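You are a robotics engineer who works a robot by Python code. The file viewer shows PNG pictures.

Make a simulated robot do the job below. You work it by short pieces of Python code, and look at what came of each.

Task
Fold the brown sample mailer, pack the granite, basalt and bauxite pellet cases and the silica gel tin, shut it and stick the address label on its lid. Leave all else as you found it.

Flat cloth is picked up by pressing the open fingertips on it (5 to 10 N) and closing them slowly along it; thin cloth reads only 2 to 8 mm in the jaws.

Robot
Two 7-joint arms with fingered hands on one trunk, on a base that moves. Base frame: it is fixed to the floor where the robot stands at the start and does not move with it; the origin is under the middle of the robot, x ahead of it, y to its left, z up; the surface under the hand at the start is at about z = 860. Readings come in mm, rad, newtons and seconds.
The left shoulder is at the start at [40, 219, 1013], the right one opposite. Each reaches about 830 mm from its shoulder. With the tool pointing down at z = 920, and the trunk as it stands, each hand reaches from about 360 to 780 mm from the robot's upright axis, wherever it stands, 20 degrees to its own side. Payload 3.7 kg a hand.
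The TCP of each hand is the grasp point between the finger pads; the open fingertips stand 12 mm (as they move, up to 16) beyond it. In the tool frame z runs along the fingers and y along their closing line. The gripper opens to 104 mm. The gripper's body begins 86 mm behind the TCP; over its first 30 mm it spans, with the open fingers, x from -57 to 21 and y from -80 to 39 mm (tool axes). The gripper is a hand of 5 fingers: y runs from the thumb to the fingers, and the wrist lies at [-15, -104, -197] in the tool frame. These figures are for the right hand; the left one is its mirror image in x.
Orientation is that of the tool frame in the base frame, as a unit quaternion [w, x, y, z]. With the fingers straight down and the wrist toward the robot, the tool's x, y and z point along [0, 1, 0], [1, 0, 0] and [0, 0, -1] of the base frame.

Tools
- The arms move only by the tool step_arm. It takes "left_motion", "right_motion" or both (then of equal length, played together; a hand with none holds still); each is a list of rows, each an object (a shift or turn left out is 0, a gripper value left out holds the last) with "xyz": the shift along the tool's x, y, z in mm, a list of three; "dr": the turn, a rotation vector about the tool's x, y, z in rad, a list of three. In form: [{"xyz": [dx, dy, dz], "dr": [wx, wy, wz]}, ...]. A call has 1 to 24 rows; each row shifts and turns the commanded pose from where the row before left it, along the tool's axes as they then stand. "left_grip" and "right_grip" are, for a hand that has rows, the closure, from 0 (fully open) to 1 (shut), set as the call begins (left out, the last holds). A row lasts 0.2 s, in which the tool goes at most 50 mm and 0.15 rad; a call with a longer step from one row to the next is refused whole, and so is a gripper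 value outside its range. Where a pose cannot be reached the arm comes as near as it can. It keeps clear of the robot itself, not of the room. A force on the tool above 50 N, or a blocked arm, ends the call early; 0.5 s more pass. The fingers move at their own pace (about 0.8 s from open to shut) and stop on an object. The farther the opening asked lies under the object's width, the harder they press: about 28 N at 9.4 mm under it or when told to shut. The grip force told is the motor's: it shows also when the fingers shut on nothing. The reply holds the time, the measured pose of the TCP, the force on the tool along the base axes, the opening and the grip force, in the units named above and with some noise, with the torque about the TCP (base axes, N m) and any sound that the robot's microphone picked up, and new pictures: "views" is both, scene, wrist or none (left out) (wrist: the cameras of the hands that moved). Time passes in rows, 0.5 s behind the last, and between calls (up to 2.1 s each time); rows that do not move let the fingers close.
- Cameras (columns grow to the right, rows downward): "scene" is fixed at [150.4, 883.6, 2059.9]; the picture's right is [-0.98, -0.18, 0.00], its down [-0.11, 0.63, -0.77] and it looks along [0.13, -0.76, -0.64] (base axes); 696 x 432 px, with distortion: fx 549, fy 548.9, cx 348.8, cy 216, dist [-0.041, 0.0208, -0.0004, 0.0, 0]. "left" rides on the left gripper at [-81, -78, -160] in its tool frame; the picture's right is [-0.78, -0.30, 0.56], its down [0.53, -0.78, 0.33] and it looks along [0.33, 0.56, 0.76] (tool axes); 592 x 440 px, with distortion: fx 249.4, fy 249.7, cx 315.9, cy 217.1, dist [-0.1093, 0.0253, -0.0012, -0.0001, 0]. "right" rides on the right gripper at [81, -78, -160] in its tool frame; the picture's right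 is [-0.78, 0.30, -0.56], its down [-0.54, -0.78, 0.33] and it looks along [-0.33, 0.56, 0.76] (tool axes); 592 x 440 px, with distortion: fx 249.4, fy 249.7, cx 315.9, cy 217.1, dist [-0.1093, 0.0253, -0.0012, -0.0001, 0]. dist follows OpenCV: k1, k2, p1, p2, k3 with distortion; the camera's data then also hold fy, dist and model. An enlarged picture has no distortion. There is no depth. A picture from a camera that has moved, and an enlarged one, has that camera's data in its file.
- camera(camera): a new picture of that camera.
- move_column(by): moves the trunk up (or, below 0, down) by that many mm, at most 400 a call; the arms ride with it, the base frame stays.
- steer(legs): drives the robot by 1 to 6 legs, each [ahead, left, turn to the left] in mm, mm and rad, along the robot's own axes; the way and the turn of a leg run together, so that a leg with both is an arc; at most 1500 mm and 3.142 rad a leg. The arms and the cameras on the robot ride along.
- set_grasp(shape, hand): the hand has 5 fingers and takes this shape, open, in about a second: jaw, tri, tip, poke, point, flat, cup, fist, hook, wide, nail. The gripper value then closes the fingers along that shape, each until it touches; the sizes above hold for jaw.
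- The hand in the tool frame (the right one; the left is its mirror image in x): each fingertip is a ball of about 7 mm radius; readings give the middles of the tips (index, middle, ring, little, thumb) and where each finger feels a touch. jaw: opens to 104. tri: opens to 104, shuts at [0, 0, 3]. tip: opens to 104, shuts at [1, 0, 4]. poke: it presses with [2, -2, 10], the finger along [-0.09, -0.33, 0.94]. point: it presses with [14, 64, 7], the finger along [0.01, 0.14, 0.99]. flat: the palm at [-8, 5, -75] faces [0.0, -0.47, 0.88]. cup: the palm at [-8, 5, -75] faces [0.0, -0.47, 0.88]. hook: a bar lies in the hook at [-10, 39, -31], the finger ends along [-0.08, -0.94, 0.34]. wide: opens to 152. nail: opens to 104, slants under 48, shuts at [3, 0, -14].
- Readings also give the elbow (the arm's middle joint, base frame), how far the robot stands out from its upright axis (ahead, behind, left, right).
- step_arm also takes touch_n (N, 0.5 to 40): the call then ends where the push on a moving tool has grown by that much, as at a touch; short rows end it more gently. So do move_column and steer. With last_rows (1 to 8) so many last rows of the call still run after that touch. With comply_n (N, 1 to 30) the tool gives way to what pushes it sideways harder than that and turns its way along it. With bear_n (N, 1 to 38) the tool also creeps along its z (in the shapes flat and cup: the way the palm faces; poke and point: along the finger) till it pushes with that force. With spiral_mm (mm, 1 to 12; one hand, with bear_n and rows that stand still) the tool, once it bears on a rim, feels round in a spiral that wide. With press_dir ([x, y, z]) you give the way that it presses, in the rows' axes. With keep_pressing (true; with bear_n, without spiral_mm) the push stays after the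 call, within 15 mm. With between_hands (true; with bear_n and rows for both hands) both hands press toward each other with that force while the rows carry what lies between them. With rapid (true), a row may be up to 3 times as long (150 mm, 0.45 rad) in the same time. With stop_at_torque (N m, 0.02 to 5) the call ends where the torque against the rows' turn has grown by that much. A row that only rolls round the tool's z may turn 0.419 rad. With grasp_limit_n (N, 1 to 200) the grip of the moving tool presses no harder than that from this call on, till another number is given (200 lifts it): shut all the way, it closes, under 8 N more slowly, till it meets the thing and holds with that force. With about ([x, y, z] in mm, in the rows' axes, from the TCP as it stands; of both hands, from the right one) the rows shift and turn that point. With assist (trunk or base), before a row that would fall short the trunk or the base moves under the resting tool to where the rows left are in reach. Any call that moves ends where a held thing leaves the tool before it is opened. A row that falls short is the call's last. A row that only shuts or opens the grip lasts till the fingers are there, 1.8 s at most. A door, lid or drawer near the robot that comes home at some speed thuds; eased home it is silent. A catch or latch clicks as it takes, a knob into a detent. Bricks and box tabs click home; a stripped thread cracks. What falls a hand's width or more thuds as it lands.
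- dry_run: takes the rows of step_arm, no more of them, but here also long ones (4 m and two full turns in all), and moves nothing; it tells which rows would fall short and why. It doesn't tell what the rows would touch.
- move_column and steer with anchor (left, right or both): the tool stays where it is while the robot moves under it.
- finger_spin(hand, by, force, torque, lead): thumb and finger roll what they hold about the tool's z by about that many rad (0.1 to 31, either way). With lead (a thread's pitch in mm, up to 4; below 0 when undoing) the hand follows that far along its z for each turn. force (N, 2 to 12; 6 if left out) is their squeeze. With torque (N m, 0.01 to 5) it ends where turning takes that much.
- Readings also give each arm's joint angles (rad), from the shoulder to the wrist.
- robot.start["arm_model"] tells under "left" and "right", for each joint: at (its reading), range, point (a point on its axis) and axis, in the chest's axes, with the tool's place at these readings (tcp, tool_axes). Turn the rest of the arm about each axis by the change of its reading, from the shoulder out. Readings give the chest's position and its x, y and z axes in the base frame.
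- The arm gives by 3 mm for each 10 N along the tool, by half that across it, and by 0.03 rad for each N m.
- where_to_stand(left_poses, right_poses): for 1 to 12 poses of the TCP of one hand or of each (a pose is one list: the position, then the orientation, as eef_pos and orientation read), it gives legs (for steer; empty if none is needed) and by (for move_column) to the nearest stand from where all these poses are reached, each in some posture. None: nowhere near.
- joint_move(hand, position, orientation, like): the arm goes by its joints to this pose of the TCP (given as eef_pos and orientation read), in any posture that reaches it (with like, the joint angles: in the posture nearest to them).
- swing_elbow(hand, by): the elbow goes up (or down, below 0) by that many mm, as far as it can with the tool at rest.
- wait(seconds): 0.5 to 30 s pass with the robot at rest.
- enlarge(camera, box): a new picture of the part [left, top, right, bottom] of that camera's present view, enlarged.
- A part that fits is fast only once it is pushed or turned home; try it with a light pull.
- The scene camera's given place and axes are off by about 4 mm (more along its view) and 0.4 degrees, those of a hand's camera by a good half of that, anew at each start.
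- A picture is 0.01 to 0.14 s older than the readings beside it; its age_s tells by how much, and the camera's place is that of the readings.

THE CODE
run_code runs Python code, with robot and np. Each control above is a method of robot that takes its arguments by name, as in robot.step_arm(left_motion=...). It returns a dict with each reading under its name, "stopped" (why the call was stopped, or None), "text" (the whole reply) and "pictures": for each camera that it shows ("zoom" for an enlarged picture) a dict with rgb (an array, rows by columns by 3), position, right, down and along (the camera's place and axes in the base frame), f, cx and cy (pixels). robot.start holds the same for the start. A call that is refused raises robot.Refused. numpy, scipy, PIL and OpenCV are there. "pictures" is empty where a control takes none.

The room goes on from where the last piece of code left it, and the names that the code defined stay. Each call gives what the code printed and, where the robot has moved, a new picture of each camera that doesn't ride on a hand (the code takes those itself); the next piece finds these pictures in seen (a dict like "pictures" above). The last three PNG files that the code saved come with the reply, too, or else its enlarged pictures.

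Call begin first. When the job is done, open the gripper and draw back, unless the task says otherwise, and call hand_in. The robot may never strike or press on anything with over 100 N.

Request:
begin()

```text
The code runs in /workdir/runs/start0.
time_s: 0.0
left_eef_pos: [426.6, -17.6, 1095.0]
left_orientation: [0.0, 0.707, 0.707, 0.0]
left_wrist_force: [-0.6, -0.7, -0.6]
left_wrist_torque: [0.03, 0.0, 0.0]
left_finger_gap: 103.6
left_grasp_force: 0.0
left_shape: jaw
left_fingertips: [[-5.6, 58.0, 2.9], [11.1, 58.7, 3.6], [27.7, 60.3, 0.6], [42.6, 57.1, -18.7], [-0.5, -59.9, 2.5]]
left_joint angles: [2.162, 0.236, -1.326, 1.604, -1.616, 1.803, -1.784]
left_elbow: [296.8, 274.8, 1188.8]
right_eef_pos: [348.9, -442.0, 1085.3]
right_orientation: [-0.001, 0.707, 0.707, 0.0]
right_wrist_force: [-0.7, -0.9, 0.3]
right_wrist_torque: [0.0, 0.0, -0.02]
right_finger_gap: 103.7
right_grasp_force: 0.0
right_shape: jaw
right_fingertips: [[6.2, 58.3, 2.8], [-11.0, 58.5, 4.1], [-27.5, 59.6, 0.4], [-42.0, 56.7, -19.1], [-0.4, -59.0, 2.1]]
right_joint angles: [0.384, 1.827, 0.365, 1.791, 1.831, -1.606, 0.304]
right_elbow: [25.0, -524.1, 1099.9]
trunk travel left (down, up): [-250.0, 221.0]
robot x, y, heading: [1.9, -1.0, -0.001]
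stands out: [502.0, 419.0, 336.0, 594.0]
chest position: [1.1, -2.0, 1010.7]
chest axes: [[1.0, 0.0, -0.0004], [0.0, 1.0, 0.002], [0.0004, -0.002, 1.0]]
at 0 s; pictures: scene
```

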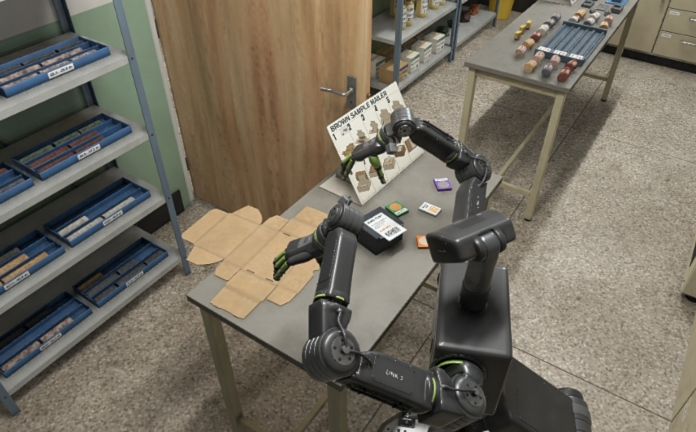

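```python
from PIL import Image
import cv2, json
def save(p,name,scale=1):
    im=Image.fromarray(p['rgb'])
    if scale!=1: im=im.resize((int(im.width*scale),int(im.height*scale)),Image.LANCZOS)
    im.save(name)
print(robot.start.keys())
r=robot.enlarge(camera='scene',box=[320,70,440,210]); save(r['pictures']['zoom'],'a.png'); print(r['text'])
r=robot.camera(camera='left'); save(r['pictures']['left'],'b.png',2);print(r['text'], {k:v for k,v in r['pictures']['left'].items() if k!='rgb'})
r=robot.camera(camera='right'); save(r['pictures']['right'],'c.png',2)
print(robot.start['arm_model'])
```

```text
dict_keys(['stopped', 'text', 'time_s', 'left_eef_pos', 'left_orientation', 'left_wrist_force', 'left_wrist_torque', 'left_finger_gap', 'left_grasp_force', 'left_shape', 'left_fingertips', 'left_joint angles', 'left_elbow', 'right_eef_pos', 'right_orientation', 'right_wrist_force', 'right_wrist_torque', 'right_finger_gap', 'right_grasp_force', 'right_shape', 'right_fingertips', 'right_joint angles', 'right_elbow', 'trunk travel left (down, up)', 'robot x, y, heading', 'stands out', 'chest position', 'chest axes', 'pictures', 'arm_model'])
3.09 times; it has an f, cx and cy of its own
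taken {'position': array([ 348.1,  -99. , 1255.6]), 'right': array([-0.2955, -0.7756, -0.5578]), 'down': array([-0.7773,  0.5347, -0.3316]), 'along': array([ 0.5555,  0.3355, -0.7609]), 'f': 249.4, 'cx': 315.9, 'cy': 217.1, 'fy': 249.7, 'dist': array([-1.093e-01,  2.530e-02, -1.200e-03, -1.000e-04,  0.000e+00]), 'model': 'radial', 'age_s': 0.019}
{'left': {'at': [2.16281, 0.23544, -1.32593, 1.60431, -1.61635, 1.8038, -1.78338], 'range': [[-1.15192, 2.96706], [-0.40143, 2.56563], [-2.56563, 2.56563], [0.03491, 2.51327], [-2.86234, 2.86234], [-2.00713, 2.00713], [-3.00197, 3.00197]], 'point': [[39.6, 152.7, 0.3], [39.6, 221.2, 0.2], [116.4, 243.5, 51.8], [296.6, 276.7, 178.8], [315.1, 191.7, 219.0], [320.1, 2.5, 280.9], [353.2, 2.4, 237.0]], 'axis': [[0.0, -1.0, 0.002], [-0.5583, 0.0017, 0.8296], [-0.8068, -0.2343, -0.5424], [0.5885, -0.2373, -0.7729], [-0.0253, 0.9501, -0.311], [0.7805, 0.2131, 0.5877], [-0.602, 0.0024, 0.7985]], 'slides': [False, False, False, False, False, False, False], 'tcp': [424.6, -13.1, 83.7], 'tool_axes': [[-0.0003, 1.0, -0.0032], [1.0, 0.0003, 0.0002], [0.0002, -0.0032, -1.0]]}, 'right': {'at': [0.38327, 1.82666, 0.36408, 1.79036, 1.83137, -1.60605, 0.30281], 'range': [[-1.15192, 2.96706], [-0.40143, 2.56563], [-2.56563, 2.56563], [0.03491, 2.51327], [-2.86234, 2.86234], [-2.00713, 2.00713], [-3.00197, 3.00197]], 'point': [[39.6, -148.6, 0.9], [39.6, -217.1, 1.0], [30.6, -309.1, 23.6], [24.3, -522.0, 89.5], [95.0, -512.3, 153.4], [242.5, -452.6, 273.2], [275.6, -452.8, 229.3]], 'axis': [[0.0, -1.0, 0.002], [-0.9273, -0.0008, -0.3744], [-0.0948, -0.9669, 0.2367], [-0.6687, 0.238, 0.7045], [0.7404, 0.2999, 0.6015], [0.2381, -0.9539, 0.1825], [0.6021, -0.0025, -0.7984]], 'slides': [False, False, False, False, False, False, False], 'tcp': [347.0, -438.2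, 75.9], 'tool_axes': [[0.0, 1.0, -0.0031], [1.0, 0.0, 0.0003], [0.0003, -0.0031, -1.0]]}}
at 0 s; pictures: a.png, b.png, c.png
```

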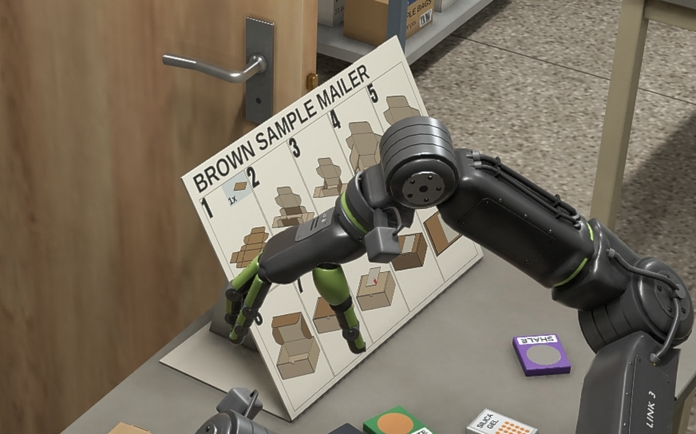

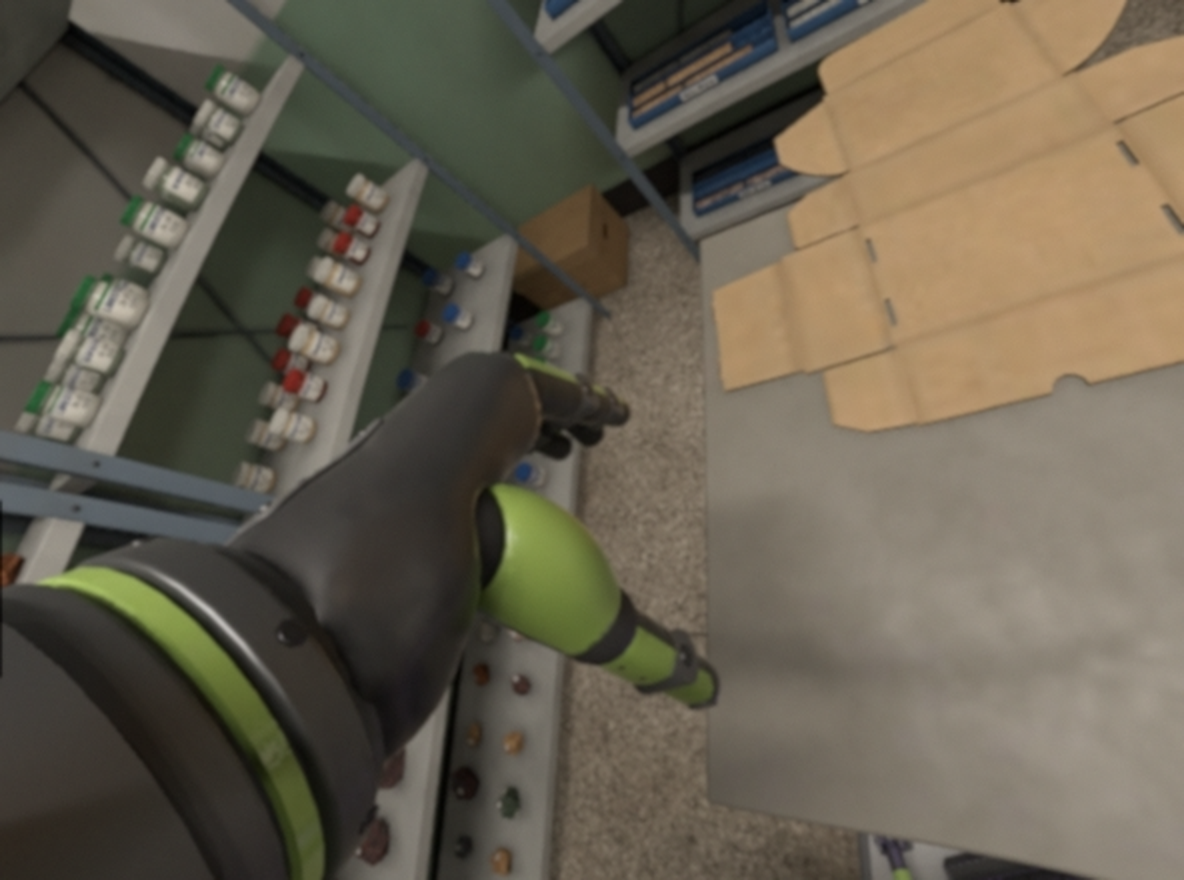

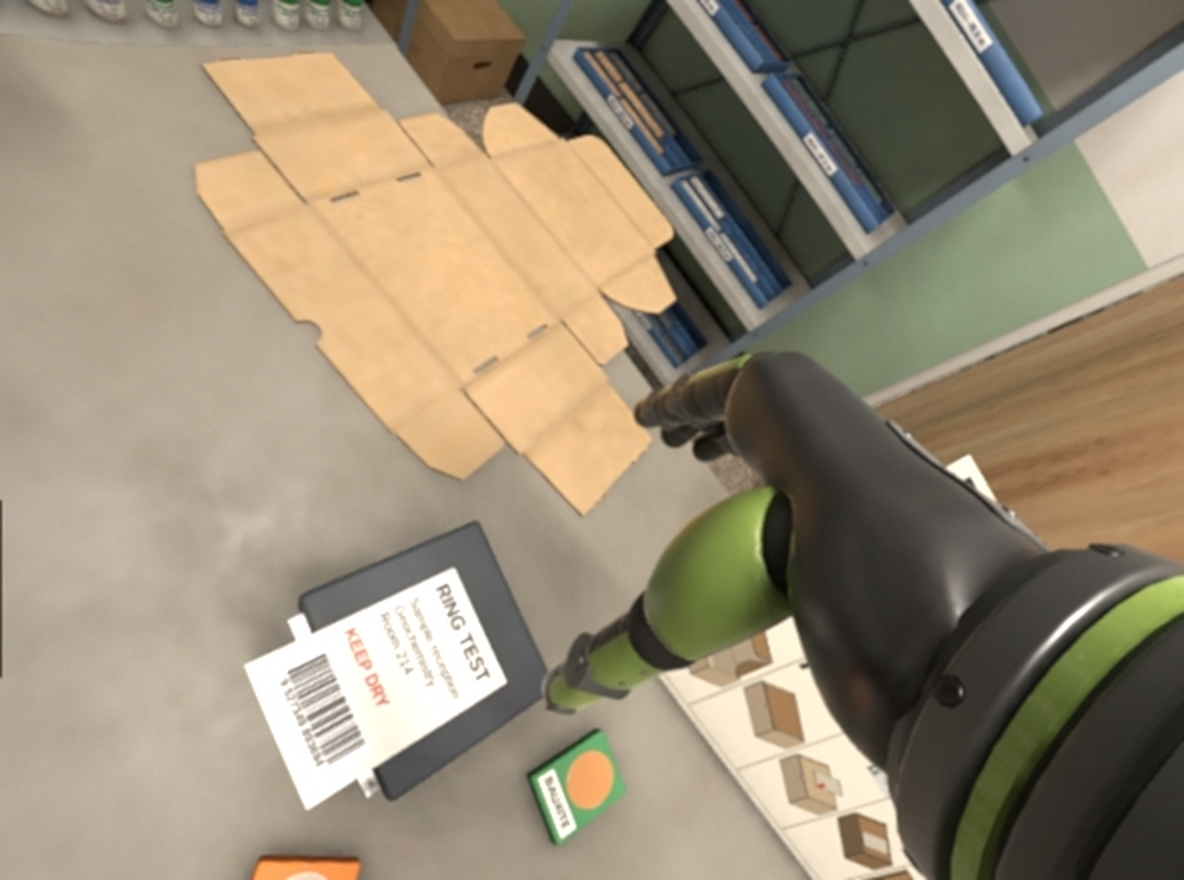

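```python
from scipy.spatial.transform import Rotation as Rot
np.set_printoptions(precision=3,suppress=True,linewidth=160)
S={'r':robot.start}
def q2R(q): return Rot.from_quat([q[1],q[2],q[3],q[0]]).as_matrix()
def R2q(R):
    q=Rot.from_matrix(R).as_quat(); return [float(q[3]),float(q[0]),float(q[1]),float(q[2])]
def upd(r):
    if 'left_eef_pos' in r: S['r']=r
    return r
def pose(h):
    r=S['r']; return np.array(r[h+'_eef_pos'],float), q2R(r[h+'_orientation'])
def ray(p,u,v):
    K=np.array([[p['f'],0,p['cx']],[0,p.get('fy',p['f']),p['cy']],[0,0,1]])
    d=p.get('dist',None)
    if d is not None:
        x=cv2.undistortPointsIter(np.array([[[u,v]]],float),K,np.array(d,float),None,None,(cv2.TERM_CRITERIA_COUNT|cv2.TERM_CRITERIA_EPS,100,1e-9))[0,0]
    else: x=[(u-p['cx'])/p['f'],(v-p['cy'])/p.get('fy',p['f'])]
    w=np.array(p['right'])*x[0]+np.array(p['down'])*x[1]+np.array(p['along'])
    return np.array(p['position'],float), w/np.linalg.norm(w)
def onz(p,u,v,z):
    o,w=ray(p,u,v); return o+w*(z-o[2])/w[2]
def proj(p,X):
    X=np.atleast_2d(np.array(X,float))-np.array(p['position'])
    c=np.stack([X@np.array(p['right']),X@np.array(p['down']),X@np.array(p['along'])],1)
    x=c[:,0]/c[:,2]; y=c[:,1]/c[:,2]
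    d=p.get('dist',None)
    if d is not None:
        r2=x*x+y*y; k=1+d[0]*r2+d[1]*r2**2+d[4]*r2**3
        x,y=x*k+2*d[2]*x*y+d[3]*(r2+2*x*x), y*k+d[2]*(r2+2*y*y)+2*d[3]*x*y
    out=np.stack([x*p['f']+p['cx'],y*p.get('fy',p['f'])+p['cy']],1)
    out[c[:,2]<=1]=-1e4
    return out
def tri(obs):
    A=np.zeros((3,3));b=np.zeros(3);L=[]
    for p,u,v in obs:
        o,w=ray(p,u,v);M=np.eye(3)-np.outer(w,w);A+=M;b+=M@o;L.append((o,M))
    X=np.linalg.solve(A,b); return X,[float(np.linalg.norm(M@(X-o))) for o,M in L]
def ortho(p,z,x0,x1,y0,y1,s=2,grid=50):
    # top view: up = +x, left=+y
    xs=np.arange(x1,x0,-1/s); ys=np.arange(y1,y0,-1/s)
    Y,X=np.meshgrid(ys,xs)
    uv=proj(p,np.stack([X.ravel(),Y.ravel(),np.full(X.size,z)],1)).astype(np.float32)
    im=cv2.remap(p['rgb'],uv[:,0].reshape(X.shape),uv[:,1].reshape(X.shape),cv2.INTER_CUBIC)
    im=np.ascontiguousarray(im)
    if grid:
        for x in range(int(np.ceil(x0/grid)*grid),int(x1),grid):
            v=int((x1-x)*s); cv2.line(im,(0,v),(14,v),(255,0,0),1); cv2.putText(im,str(x),(16,v+4),0,0.4,(255,0,0),1)
            for y in range(int(np.ceil(y0/grid)*grid),int(y1),grid):
                u=int((y1-y)*s); cv2.drawMarker(im,(u,v),(0,0,255),cv2.MARKER_CROSS,7,1)
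        for y in range(int(np.ceil(y0/grid)*grid),int(y1),grid):
            u=int((y1-y)*s); cv2.putText(im,str(y),(u-12,12),0,0.4,(255,0,0),1)
    return im
def cam(c): return robot.camera(camera=c)['pictures'][c]
def zoom(c,box): return robot.enlarge(camera=c,box=box)['pictures']['zoom']
L0=cam('left');R0=cam('right');S0=cam('scene')
Z0=zoom('scene',[170,170,350,330]); save(Z0,'a.png',1.5)
Image.fromarray(ortho(R0,860,200,850,-600,250,1.3)).save('b.png')
Image.fromarray(ortho(L0,860,200,850,-600,250,1.3)).save('c.png')
```

```text
at 0 s; pictures: a.png, b.png, c.png
```

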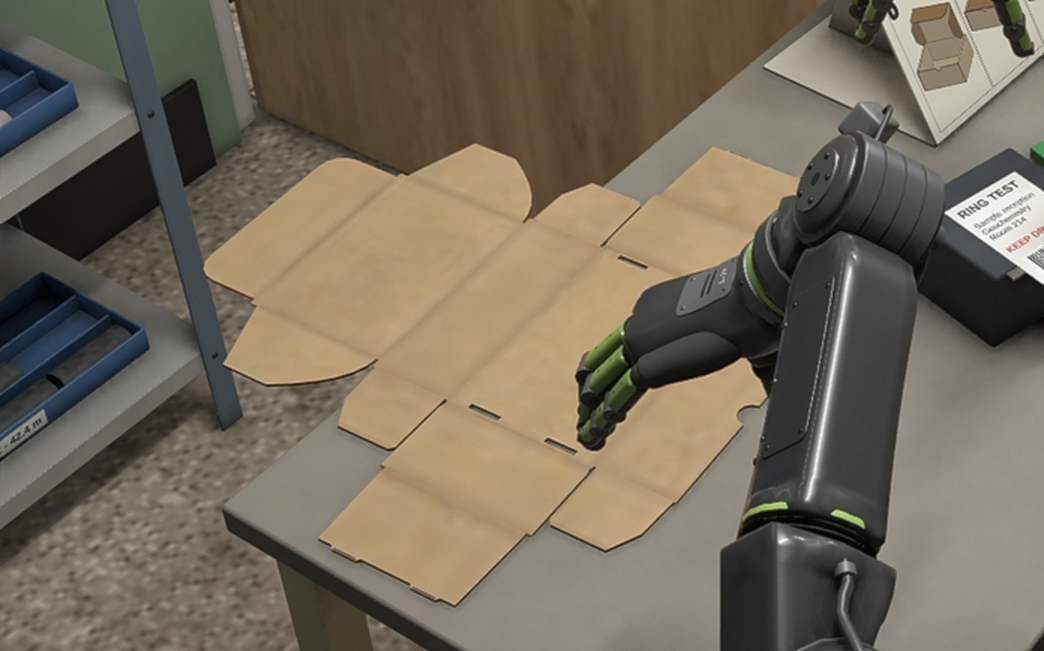

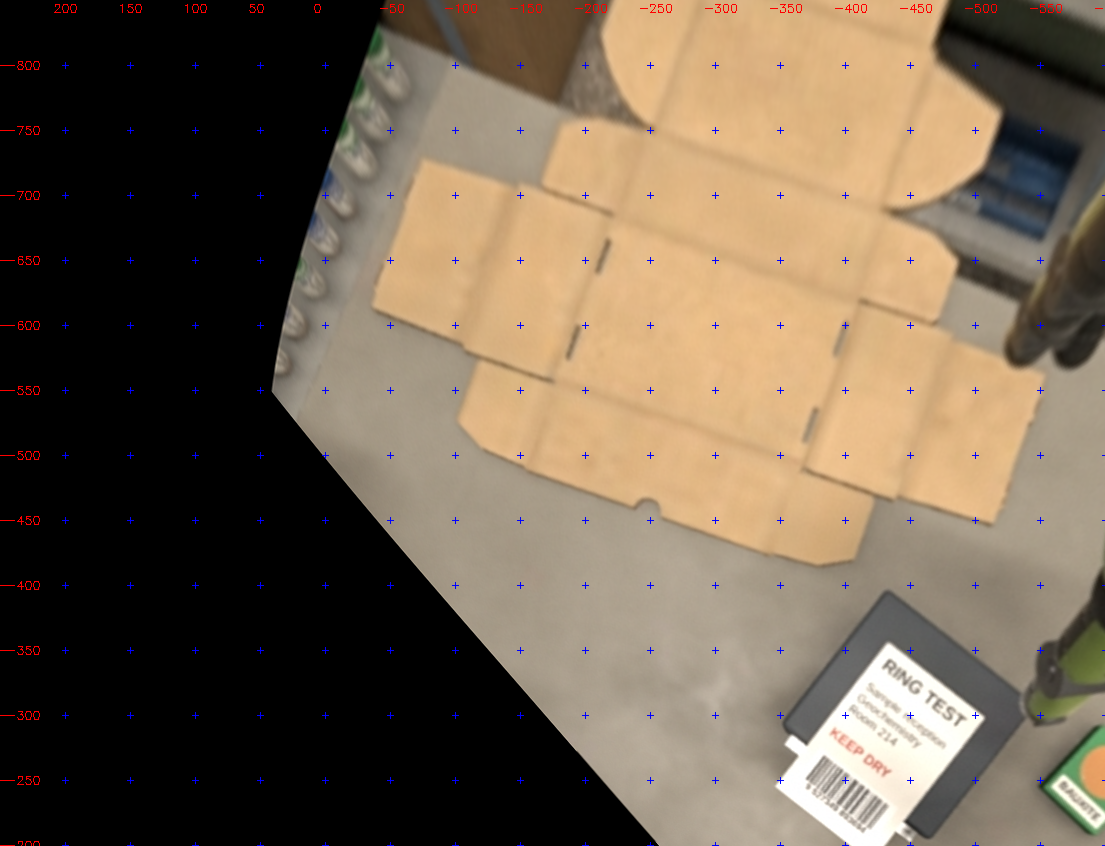

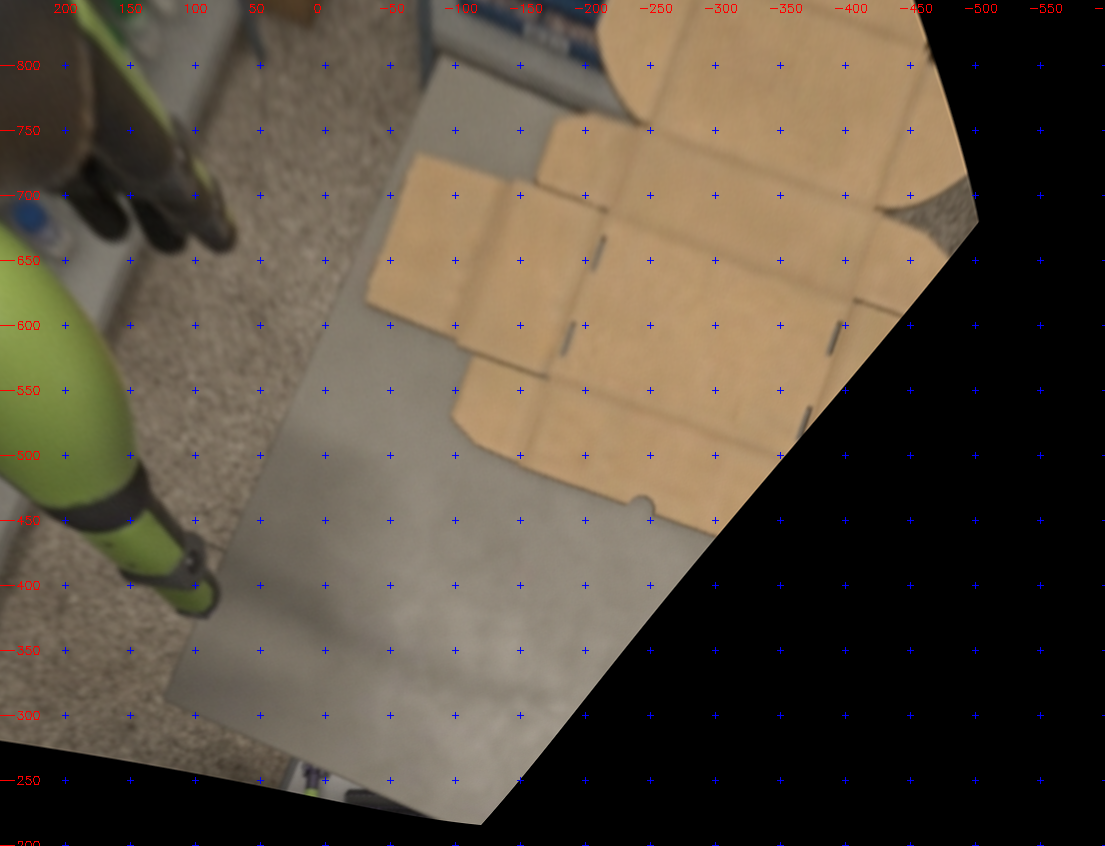

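```python
Z1=zoom('scene',[180,90,520,400]); save(Z1,'a.png',1.5)
Image.fromarray(ortho(Z1,860,-200,950,-1200,250,0.8,100)).save('b.png')
Z2=zoom('scene',[350,160,470,270]); save(Z2,'c.png',1.5)
```

```text
at 0 s; pictures: a.png, b.png, c.png
```

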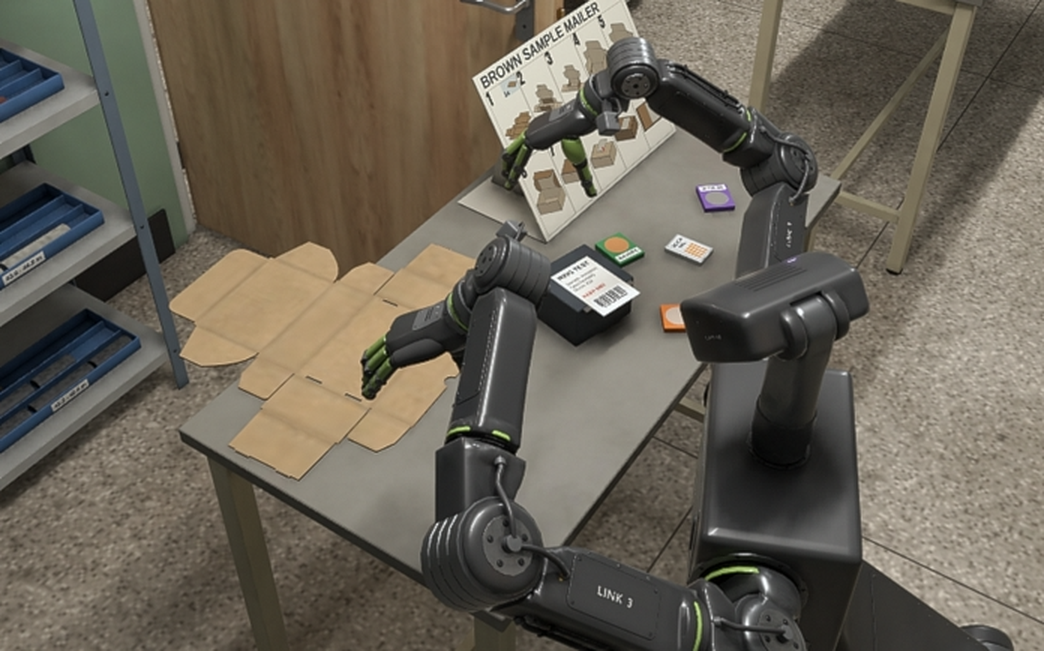

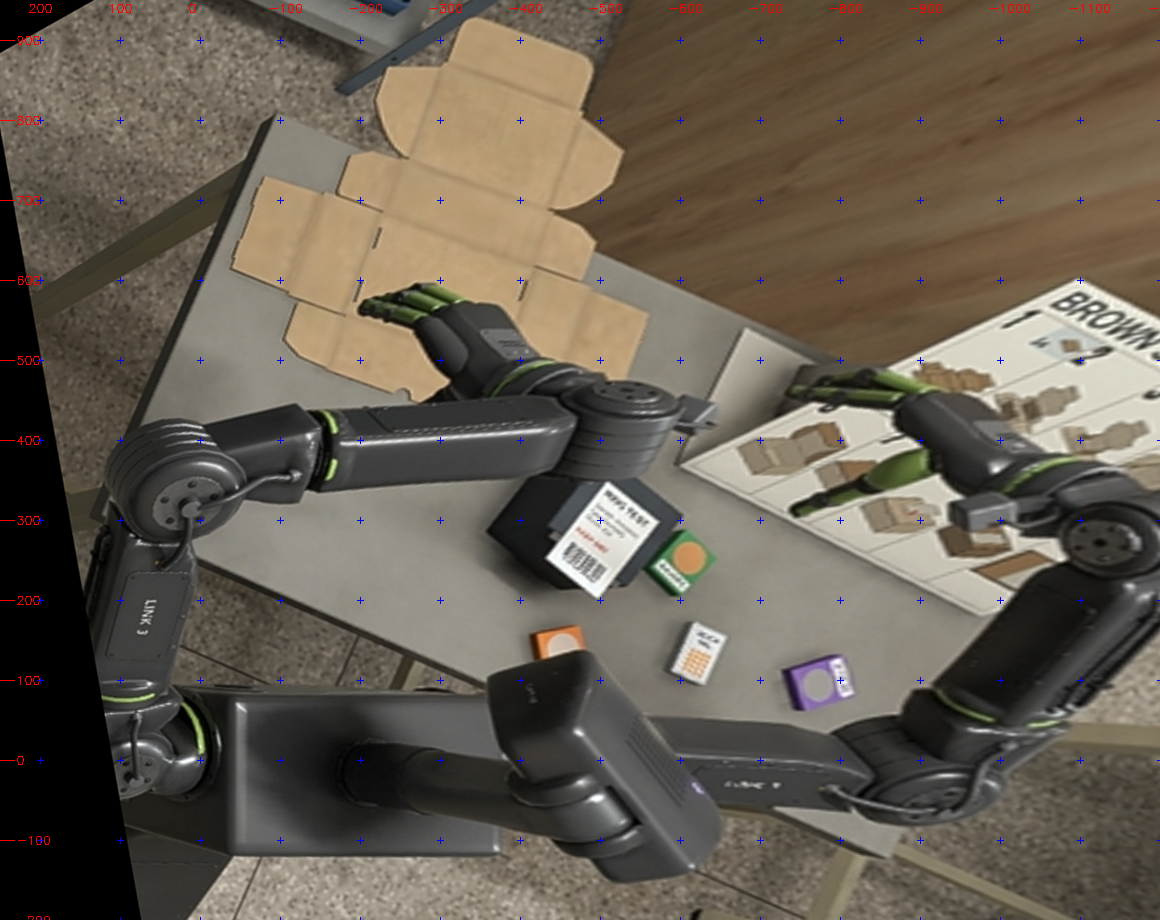

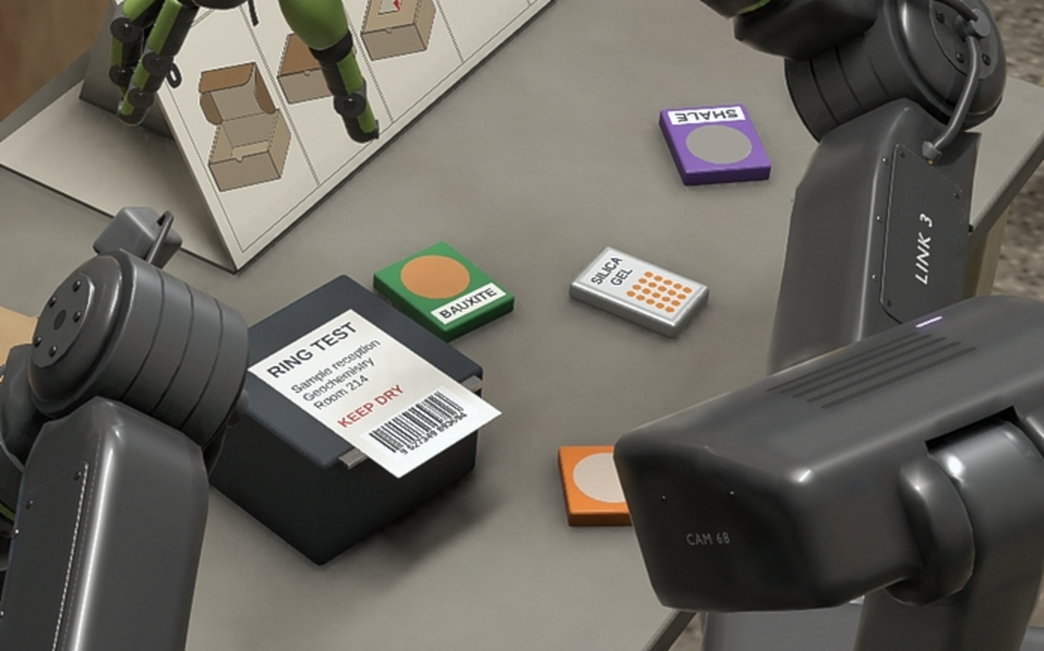

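```python
RD=np.array([[0,1,0],[1,0,0],[0,0,-1]],float)  # columns: tool axes in base
def Rz(a): return Rot.from_euler('z',a,degrees=True).as_matrix()
def Rx(a): return Rot.from_euler('x',a,degrees=True).as_matrix()
def Ry(a): return Rot.from_euler('y',a,degrees=True).as_matrix()
def interp(p0,R0,p1,R1,n):
    rv=Rot.from_matrix(R0.T@R1).as_rotvec()
    return [(p0+(p1-p0)*(i/n),R0@Rot.from_rotvec(rv*i/n).as_matrix()) for i in range(1,n+1)]
def nsteps(p0,R0,p1,R1,st=40,sa=0.12):
    a=np.linalg.norm(Rot.from_matrix(R0.T@R1).as_rotvec())
    return max(1,int(np.ceil(np.linalg.norm(p1-p0)/st)),int(np.ceil(a/sa)))
def torows(p0,R0,path):
    rows=[]
    for p,R in path:
        rows.append({'xyz':[float(v) for v in R0.T@(p-p0)],'dr':[float(v) for v in Rot.from_matrix(R0.T@R).as_rotvec()]})
        p0,R0=p,R
    return rows
def brief(r,hs=('left','right')):
    for h in hs:
        print(h,'pos',r[h+'_eef_pos'],'q',r[h+'_orientation'],'F',r[h+'_wrist_force'],'gap',r[h+'_finger_gap'],'gf',r[h+'_grasp_force'])
    if r.get('stopped'): print('STOPPED:',r['stopped'])
def mv(h,p1=None,R1=None,st=40,sa=0.12,grip=None,**kw):
    p0,R0=pose(h)
    p1=p0 if p1 is None else np.array(p1,float); R1=R0 if R1 is None else R1
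    rows=torows(p0,R0,interp(p0,R0,p1,R1,nsteps(p0,R0,p1,R1,st,sa)))
    if grip is not None: kw[h+'_grip']=grip
    for i in range(0,len(rows),24):
        r=upd(robot.step_arm(**{h+'_motion':rows[i:i+24]},**kw))
        if r['stopped']: break
    return r
def dry(h,p1,R1):
    p0,R0=pose(h)
    rows=torows(p0,R0,interp(p0,R0,np.array(p1,float),R1,6))
    return robot.dry_run(**{h+'_motion':rows})['text']
Rt=Rz(-35)@Ry(-25)@RD
print(Rt, Rt@np.array([-.33,.56,.76]))
print(dry('right',[300,-500,1100],Rt))
print(dry('right',[350,-300,1100],RD))
```

```text
[[ 0.574  0.742  0.346]
 [ 0.819 -0.52  -0.242]
 [ 0.     0.423 -0.906]] [ 0.49  -0.746 -0.452]
every row is in reach
right fingertips at the last pose, as now bent (base frame): [[346.0, -526.0, 1124.0], [337.0, -540.0, 1123.0], [326.0, -553.0, 1127.0], [309.0, -560.0, 1143.0], [255.0, -469.0, 1075.0]]
every row is in reach
right fingertips at the last pose, as now bent (base frame): [[407.0, -293.0, 1098.0], [408.0, -310.0, 1097.0], [408.0, -327.0, 1101.0], [406.0, -342.0, 1120.0], [290.0, -299.0, 1099.0]]
at 0 s; pictures: scene
```

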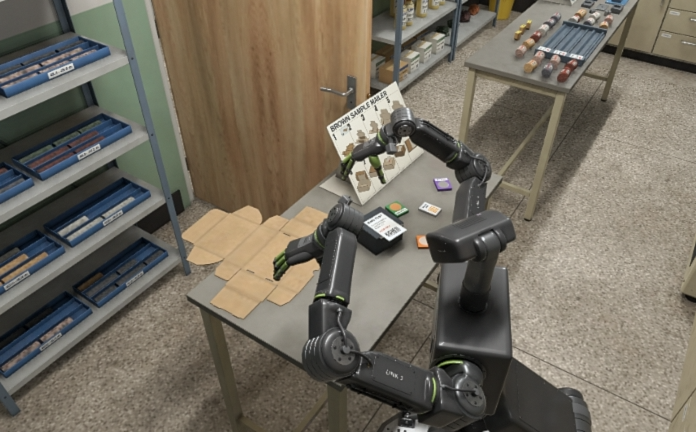

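```python
Rt=Rz(-62)@Ry(-35)@RD
print(dry('right',[190,-560,1090],Rt))
r=mv('right',[190,-560,1090],Rt); brief(r)
R1=cam('right'); save(R1,'a.png',2)
Z=zoom('scene',[320,75,430,210]); save(Z,'b.png',1.6)
```

```text
every row is in reach
right fingertips at the last pose, as now bent (base frame): [[217.0, -600.0, 1123.0], [203.0, -609.0, 1122.0], [186.0, -615.0, 1126.0], [167.0, -611.0, 1140.0], [167.0, -518.0, 1056.0]]
left pos [424.5, -16.8, 1095.6] q [0.0, 0.707, 0.707, 0.0] F [0.2, -0.1, 0.0] gap 103.6 gf 0.0
right pos [187.1, -560.9, 1090.9] q [0.291, 0.926, 0.23, 0.073] F [-0.2, 0.2, 0.2] gap 103.7 gf 0.0
at 3 s; pictures: scene, a.png, b.png
```

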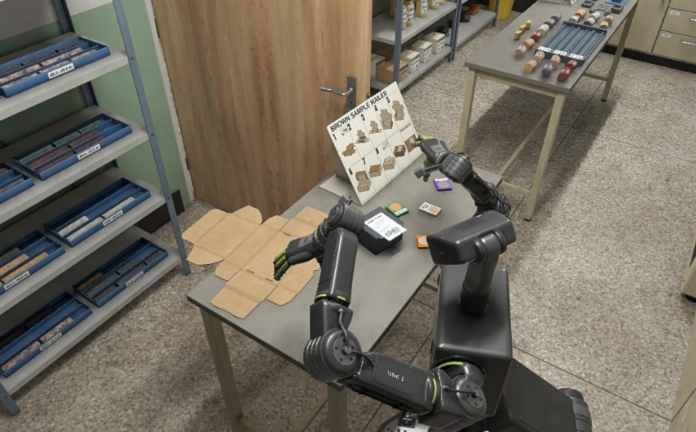

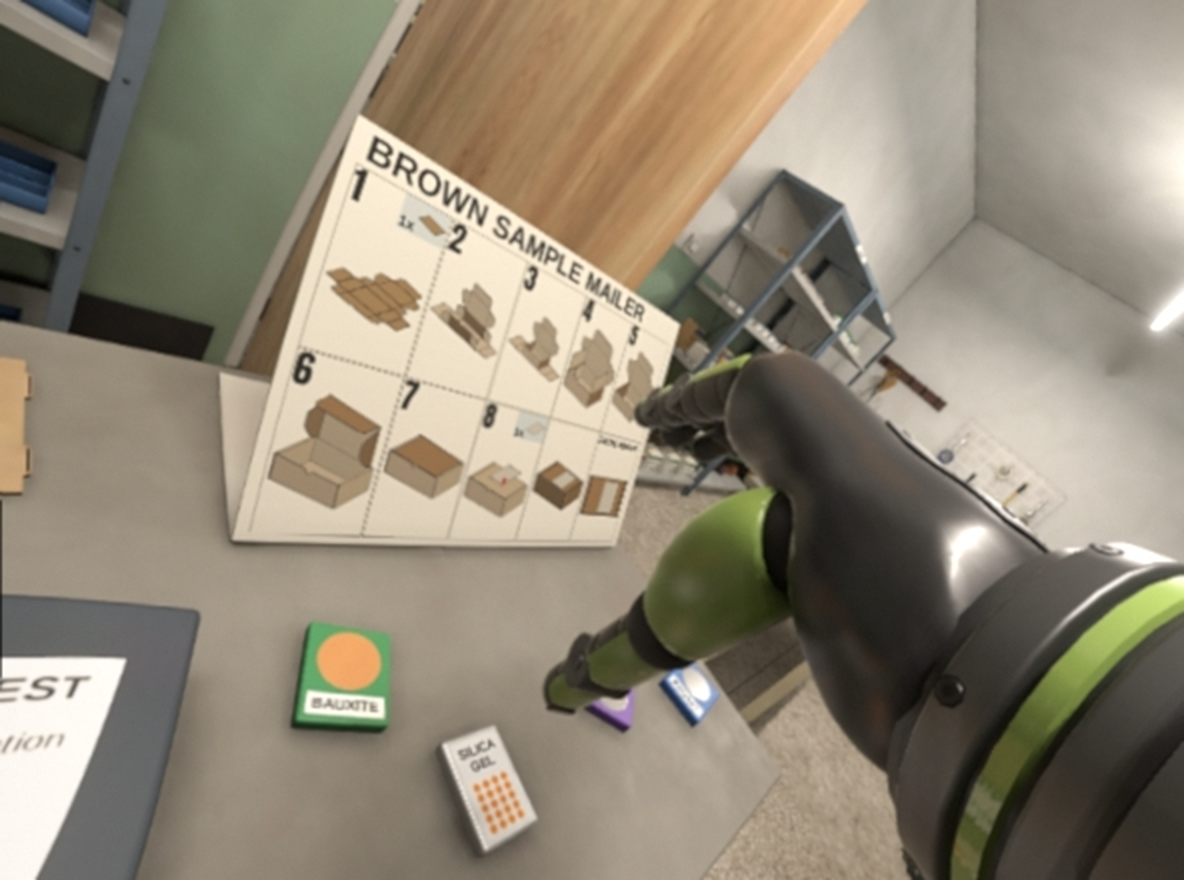

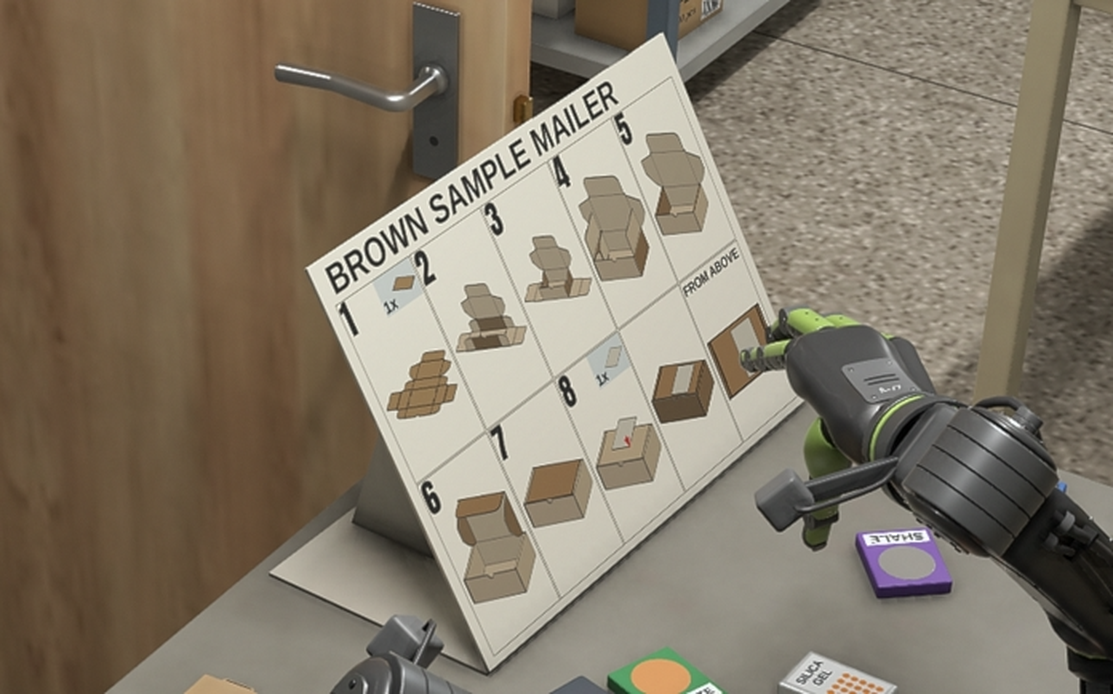

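```python
save(zoom('right',[150,100,260,200]),'a.png',1.8)
save(zoom('right',[240,130,340,220]),'b.png',1.8)
save(zoom('right',[125,170,325,280]),'c.png',2)
```

```text
at 3 s; pictures: a.png, b.png, c.png
```

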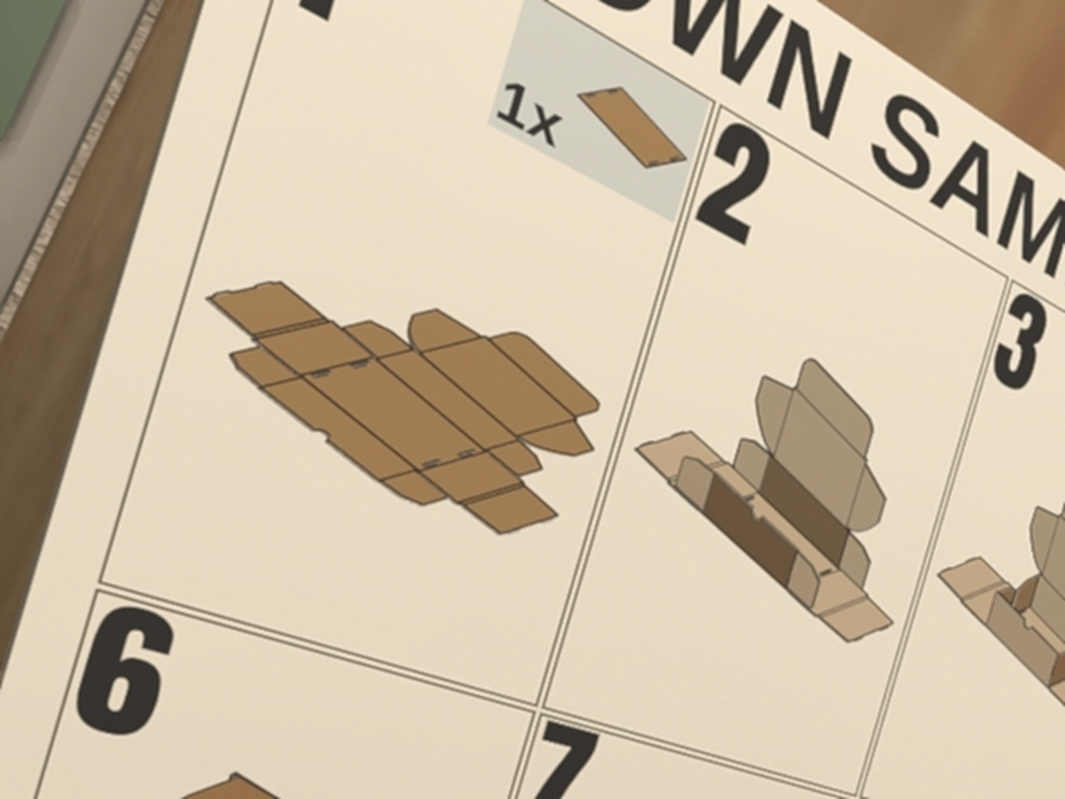

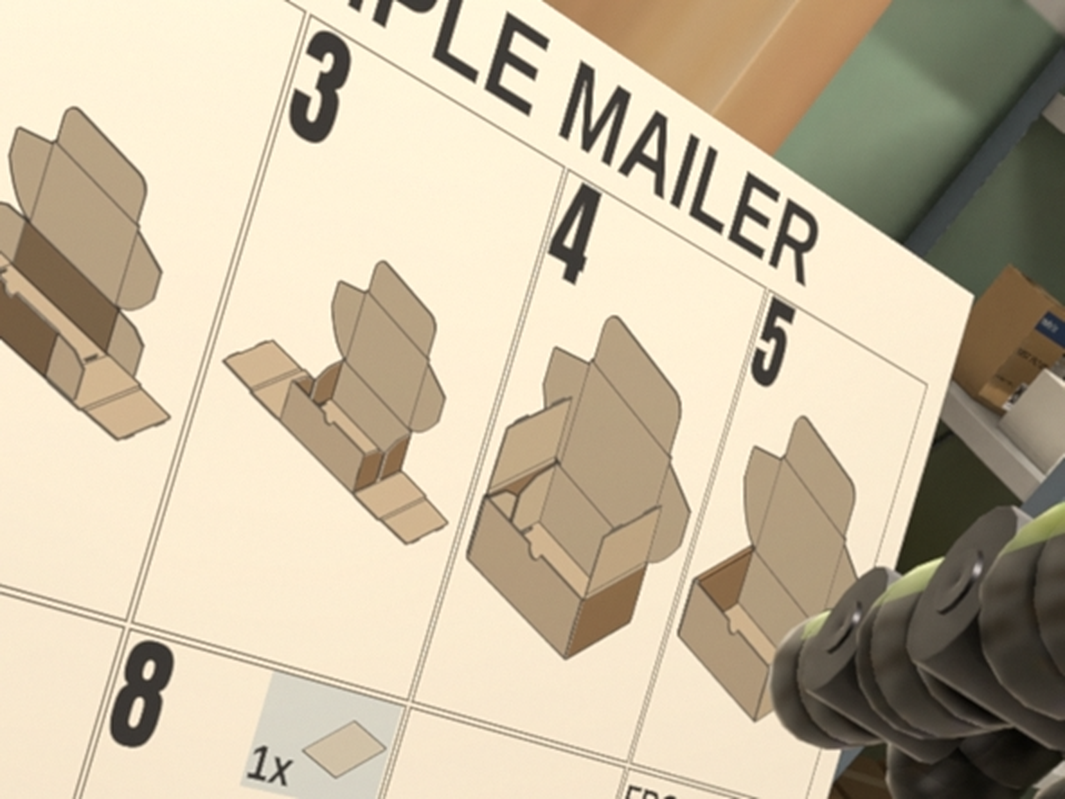

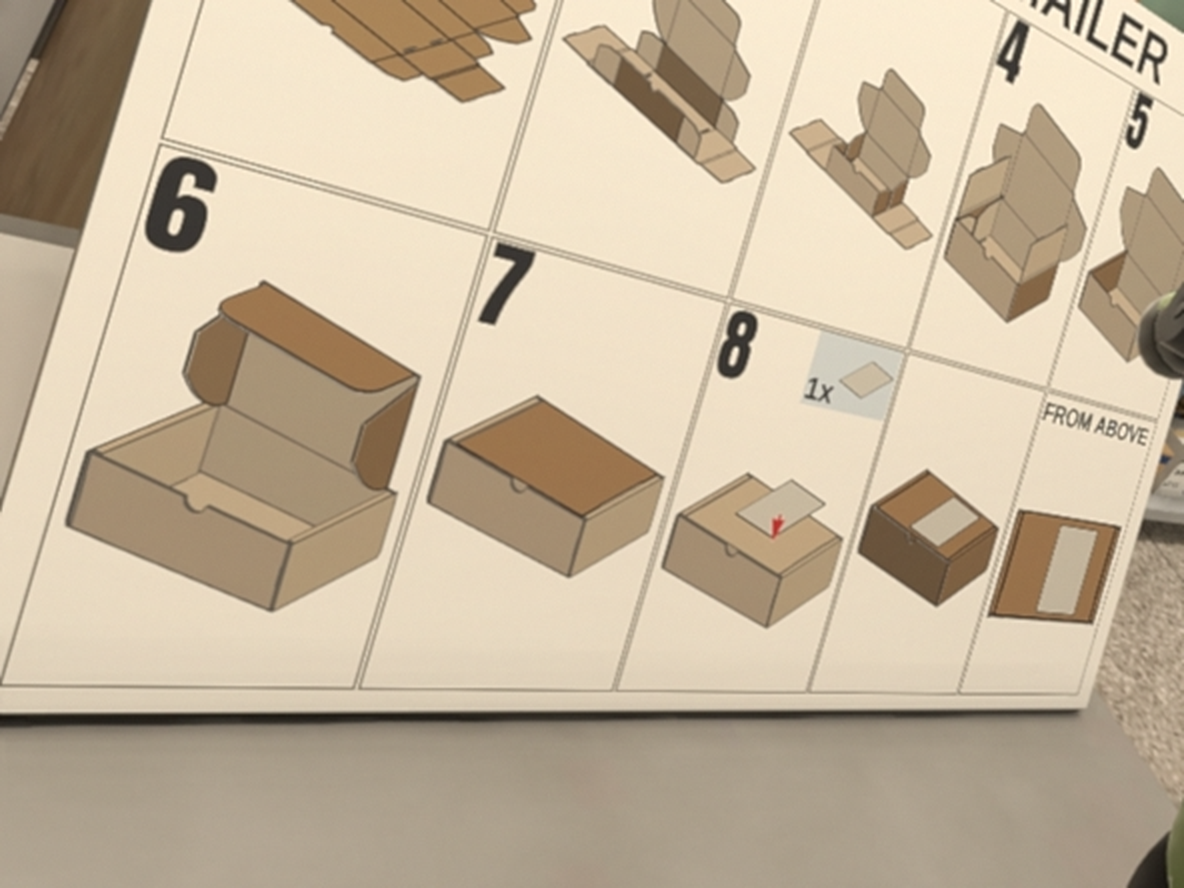

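```python
Zc=zoom('right',[265,215,325,270]); save(Zc,'a.png',1.5)
save(zoom('right',[280,310,380,385]),'b.png',1.2)
save(zoom('scene',[195,245,311,325]),'c.png',1.8)
```

```text
at 3 s; pictures: a.png, b.png, c.png
```

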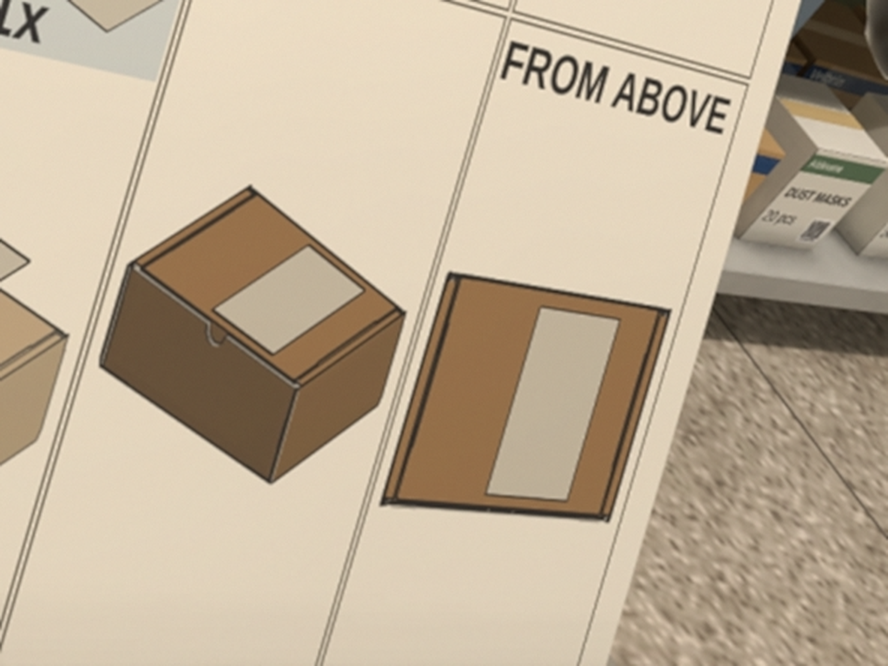

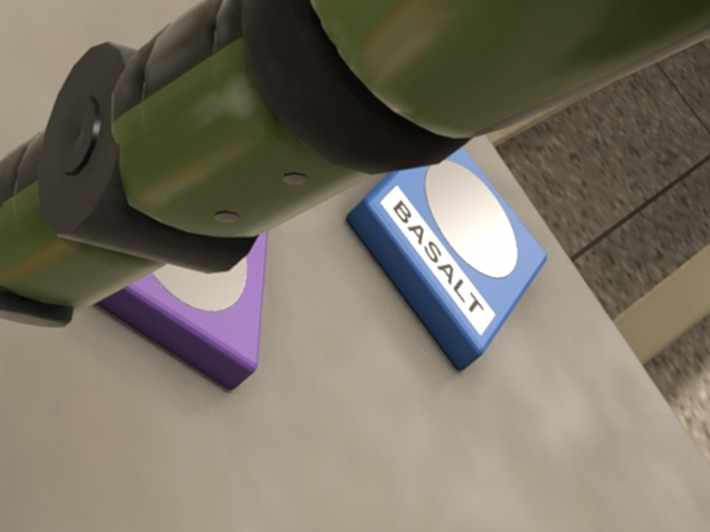

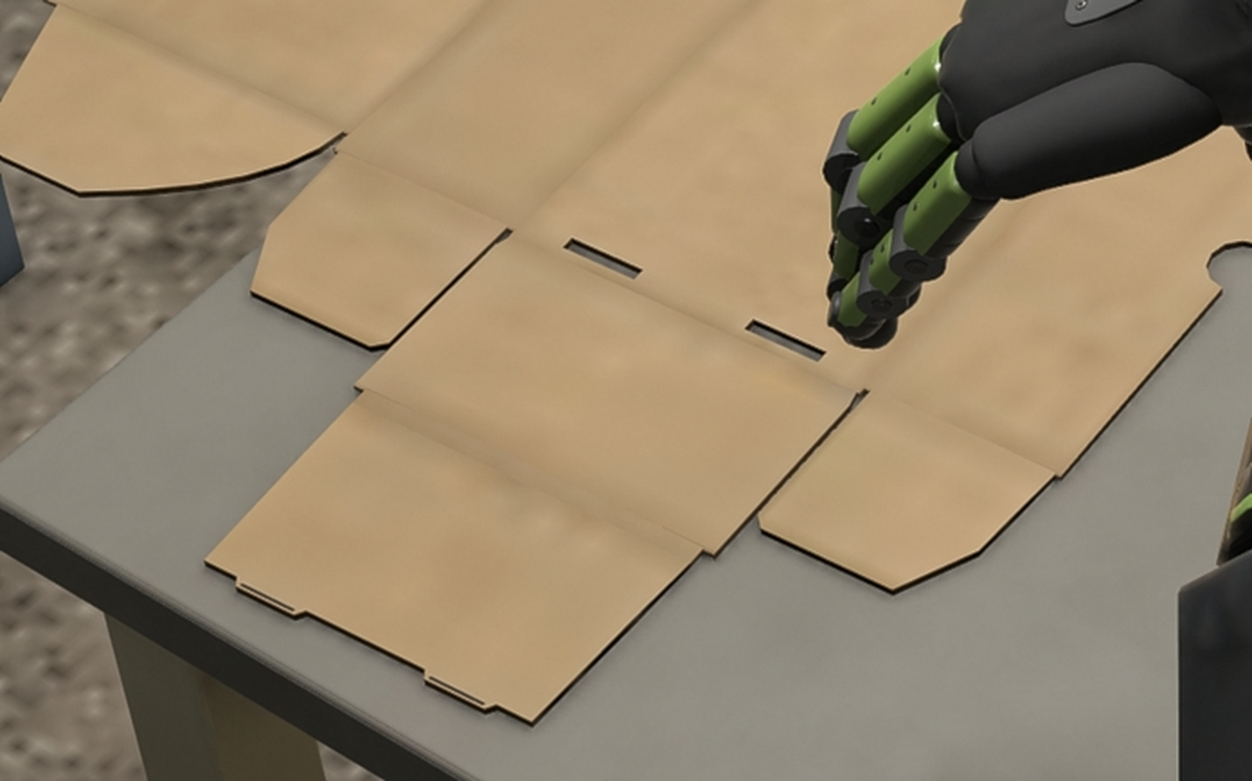

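```python
Zcard=Zc
Rt=Rz(-75)@Ry(0)@RD
print(dry('right',[130,-620,1090],Rt))
r=mv('right',[130,-620,1090],Rt); brief(r)
R2=cam('right'); save(R2,'a.png',2)
Image.fromarray(ortho(R2,872,-200,500,-1000,-200,1.3,100)).save('b.png')
```

```text
right hand would fall short: row 1, 2, 3, 4, 5, 6 (row 1: joint 1, 6 at its end (1 is at the shoulder); short by 5.0 mm and 0.052 rad; another posture of the arm reaches the last pose; with assist the robot looks for a place from which the rows are in reach)
right fingertips at the last pose, as now bent (base frame): [[153.0, -673.0, 1088.0], [136.0, -679.0, 1087.0], [120.0, -683.0, 1091.0], [105.0, -685.0, 1110.0], [116.0, -562.0, 1089.0]]
left pos [424.8, -16.7, 1095.3] q [0.0, 0.707, 0.707, 0.0] F [-0.6, 0.1, 0.5] gap 103.6 gf 0.1
right pos [182.3, -566.7, 1090.1] q [0.265, 0.936, 0.223, 0.069] F [0.5, 0.1, 0.1] gap 103.7 gf 0.1
at 5 s; pictures: scene, a.png, b.png
```

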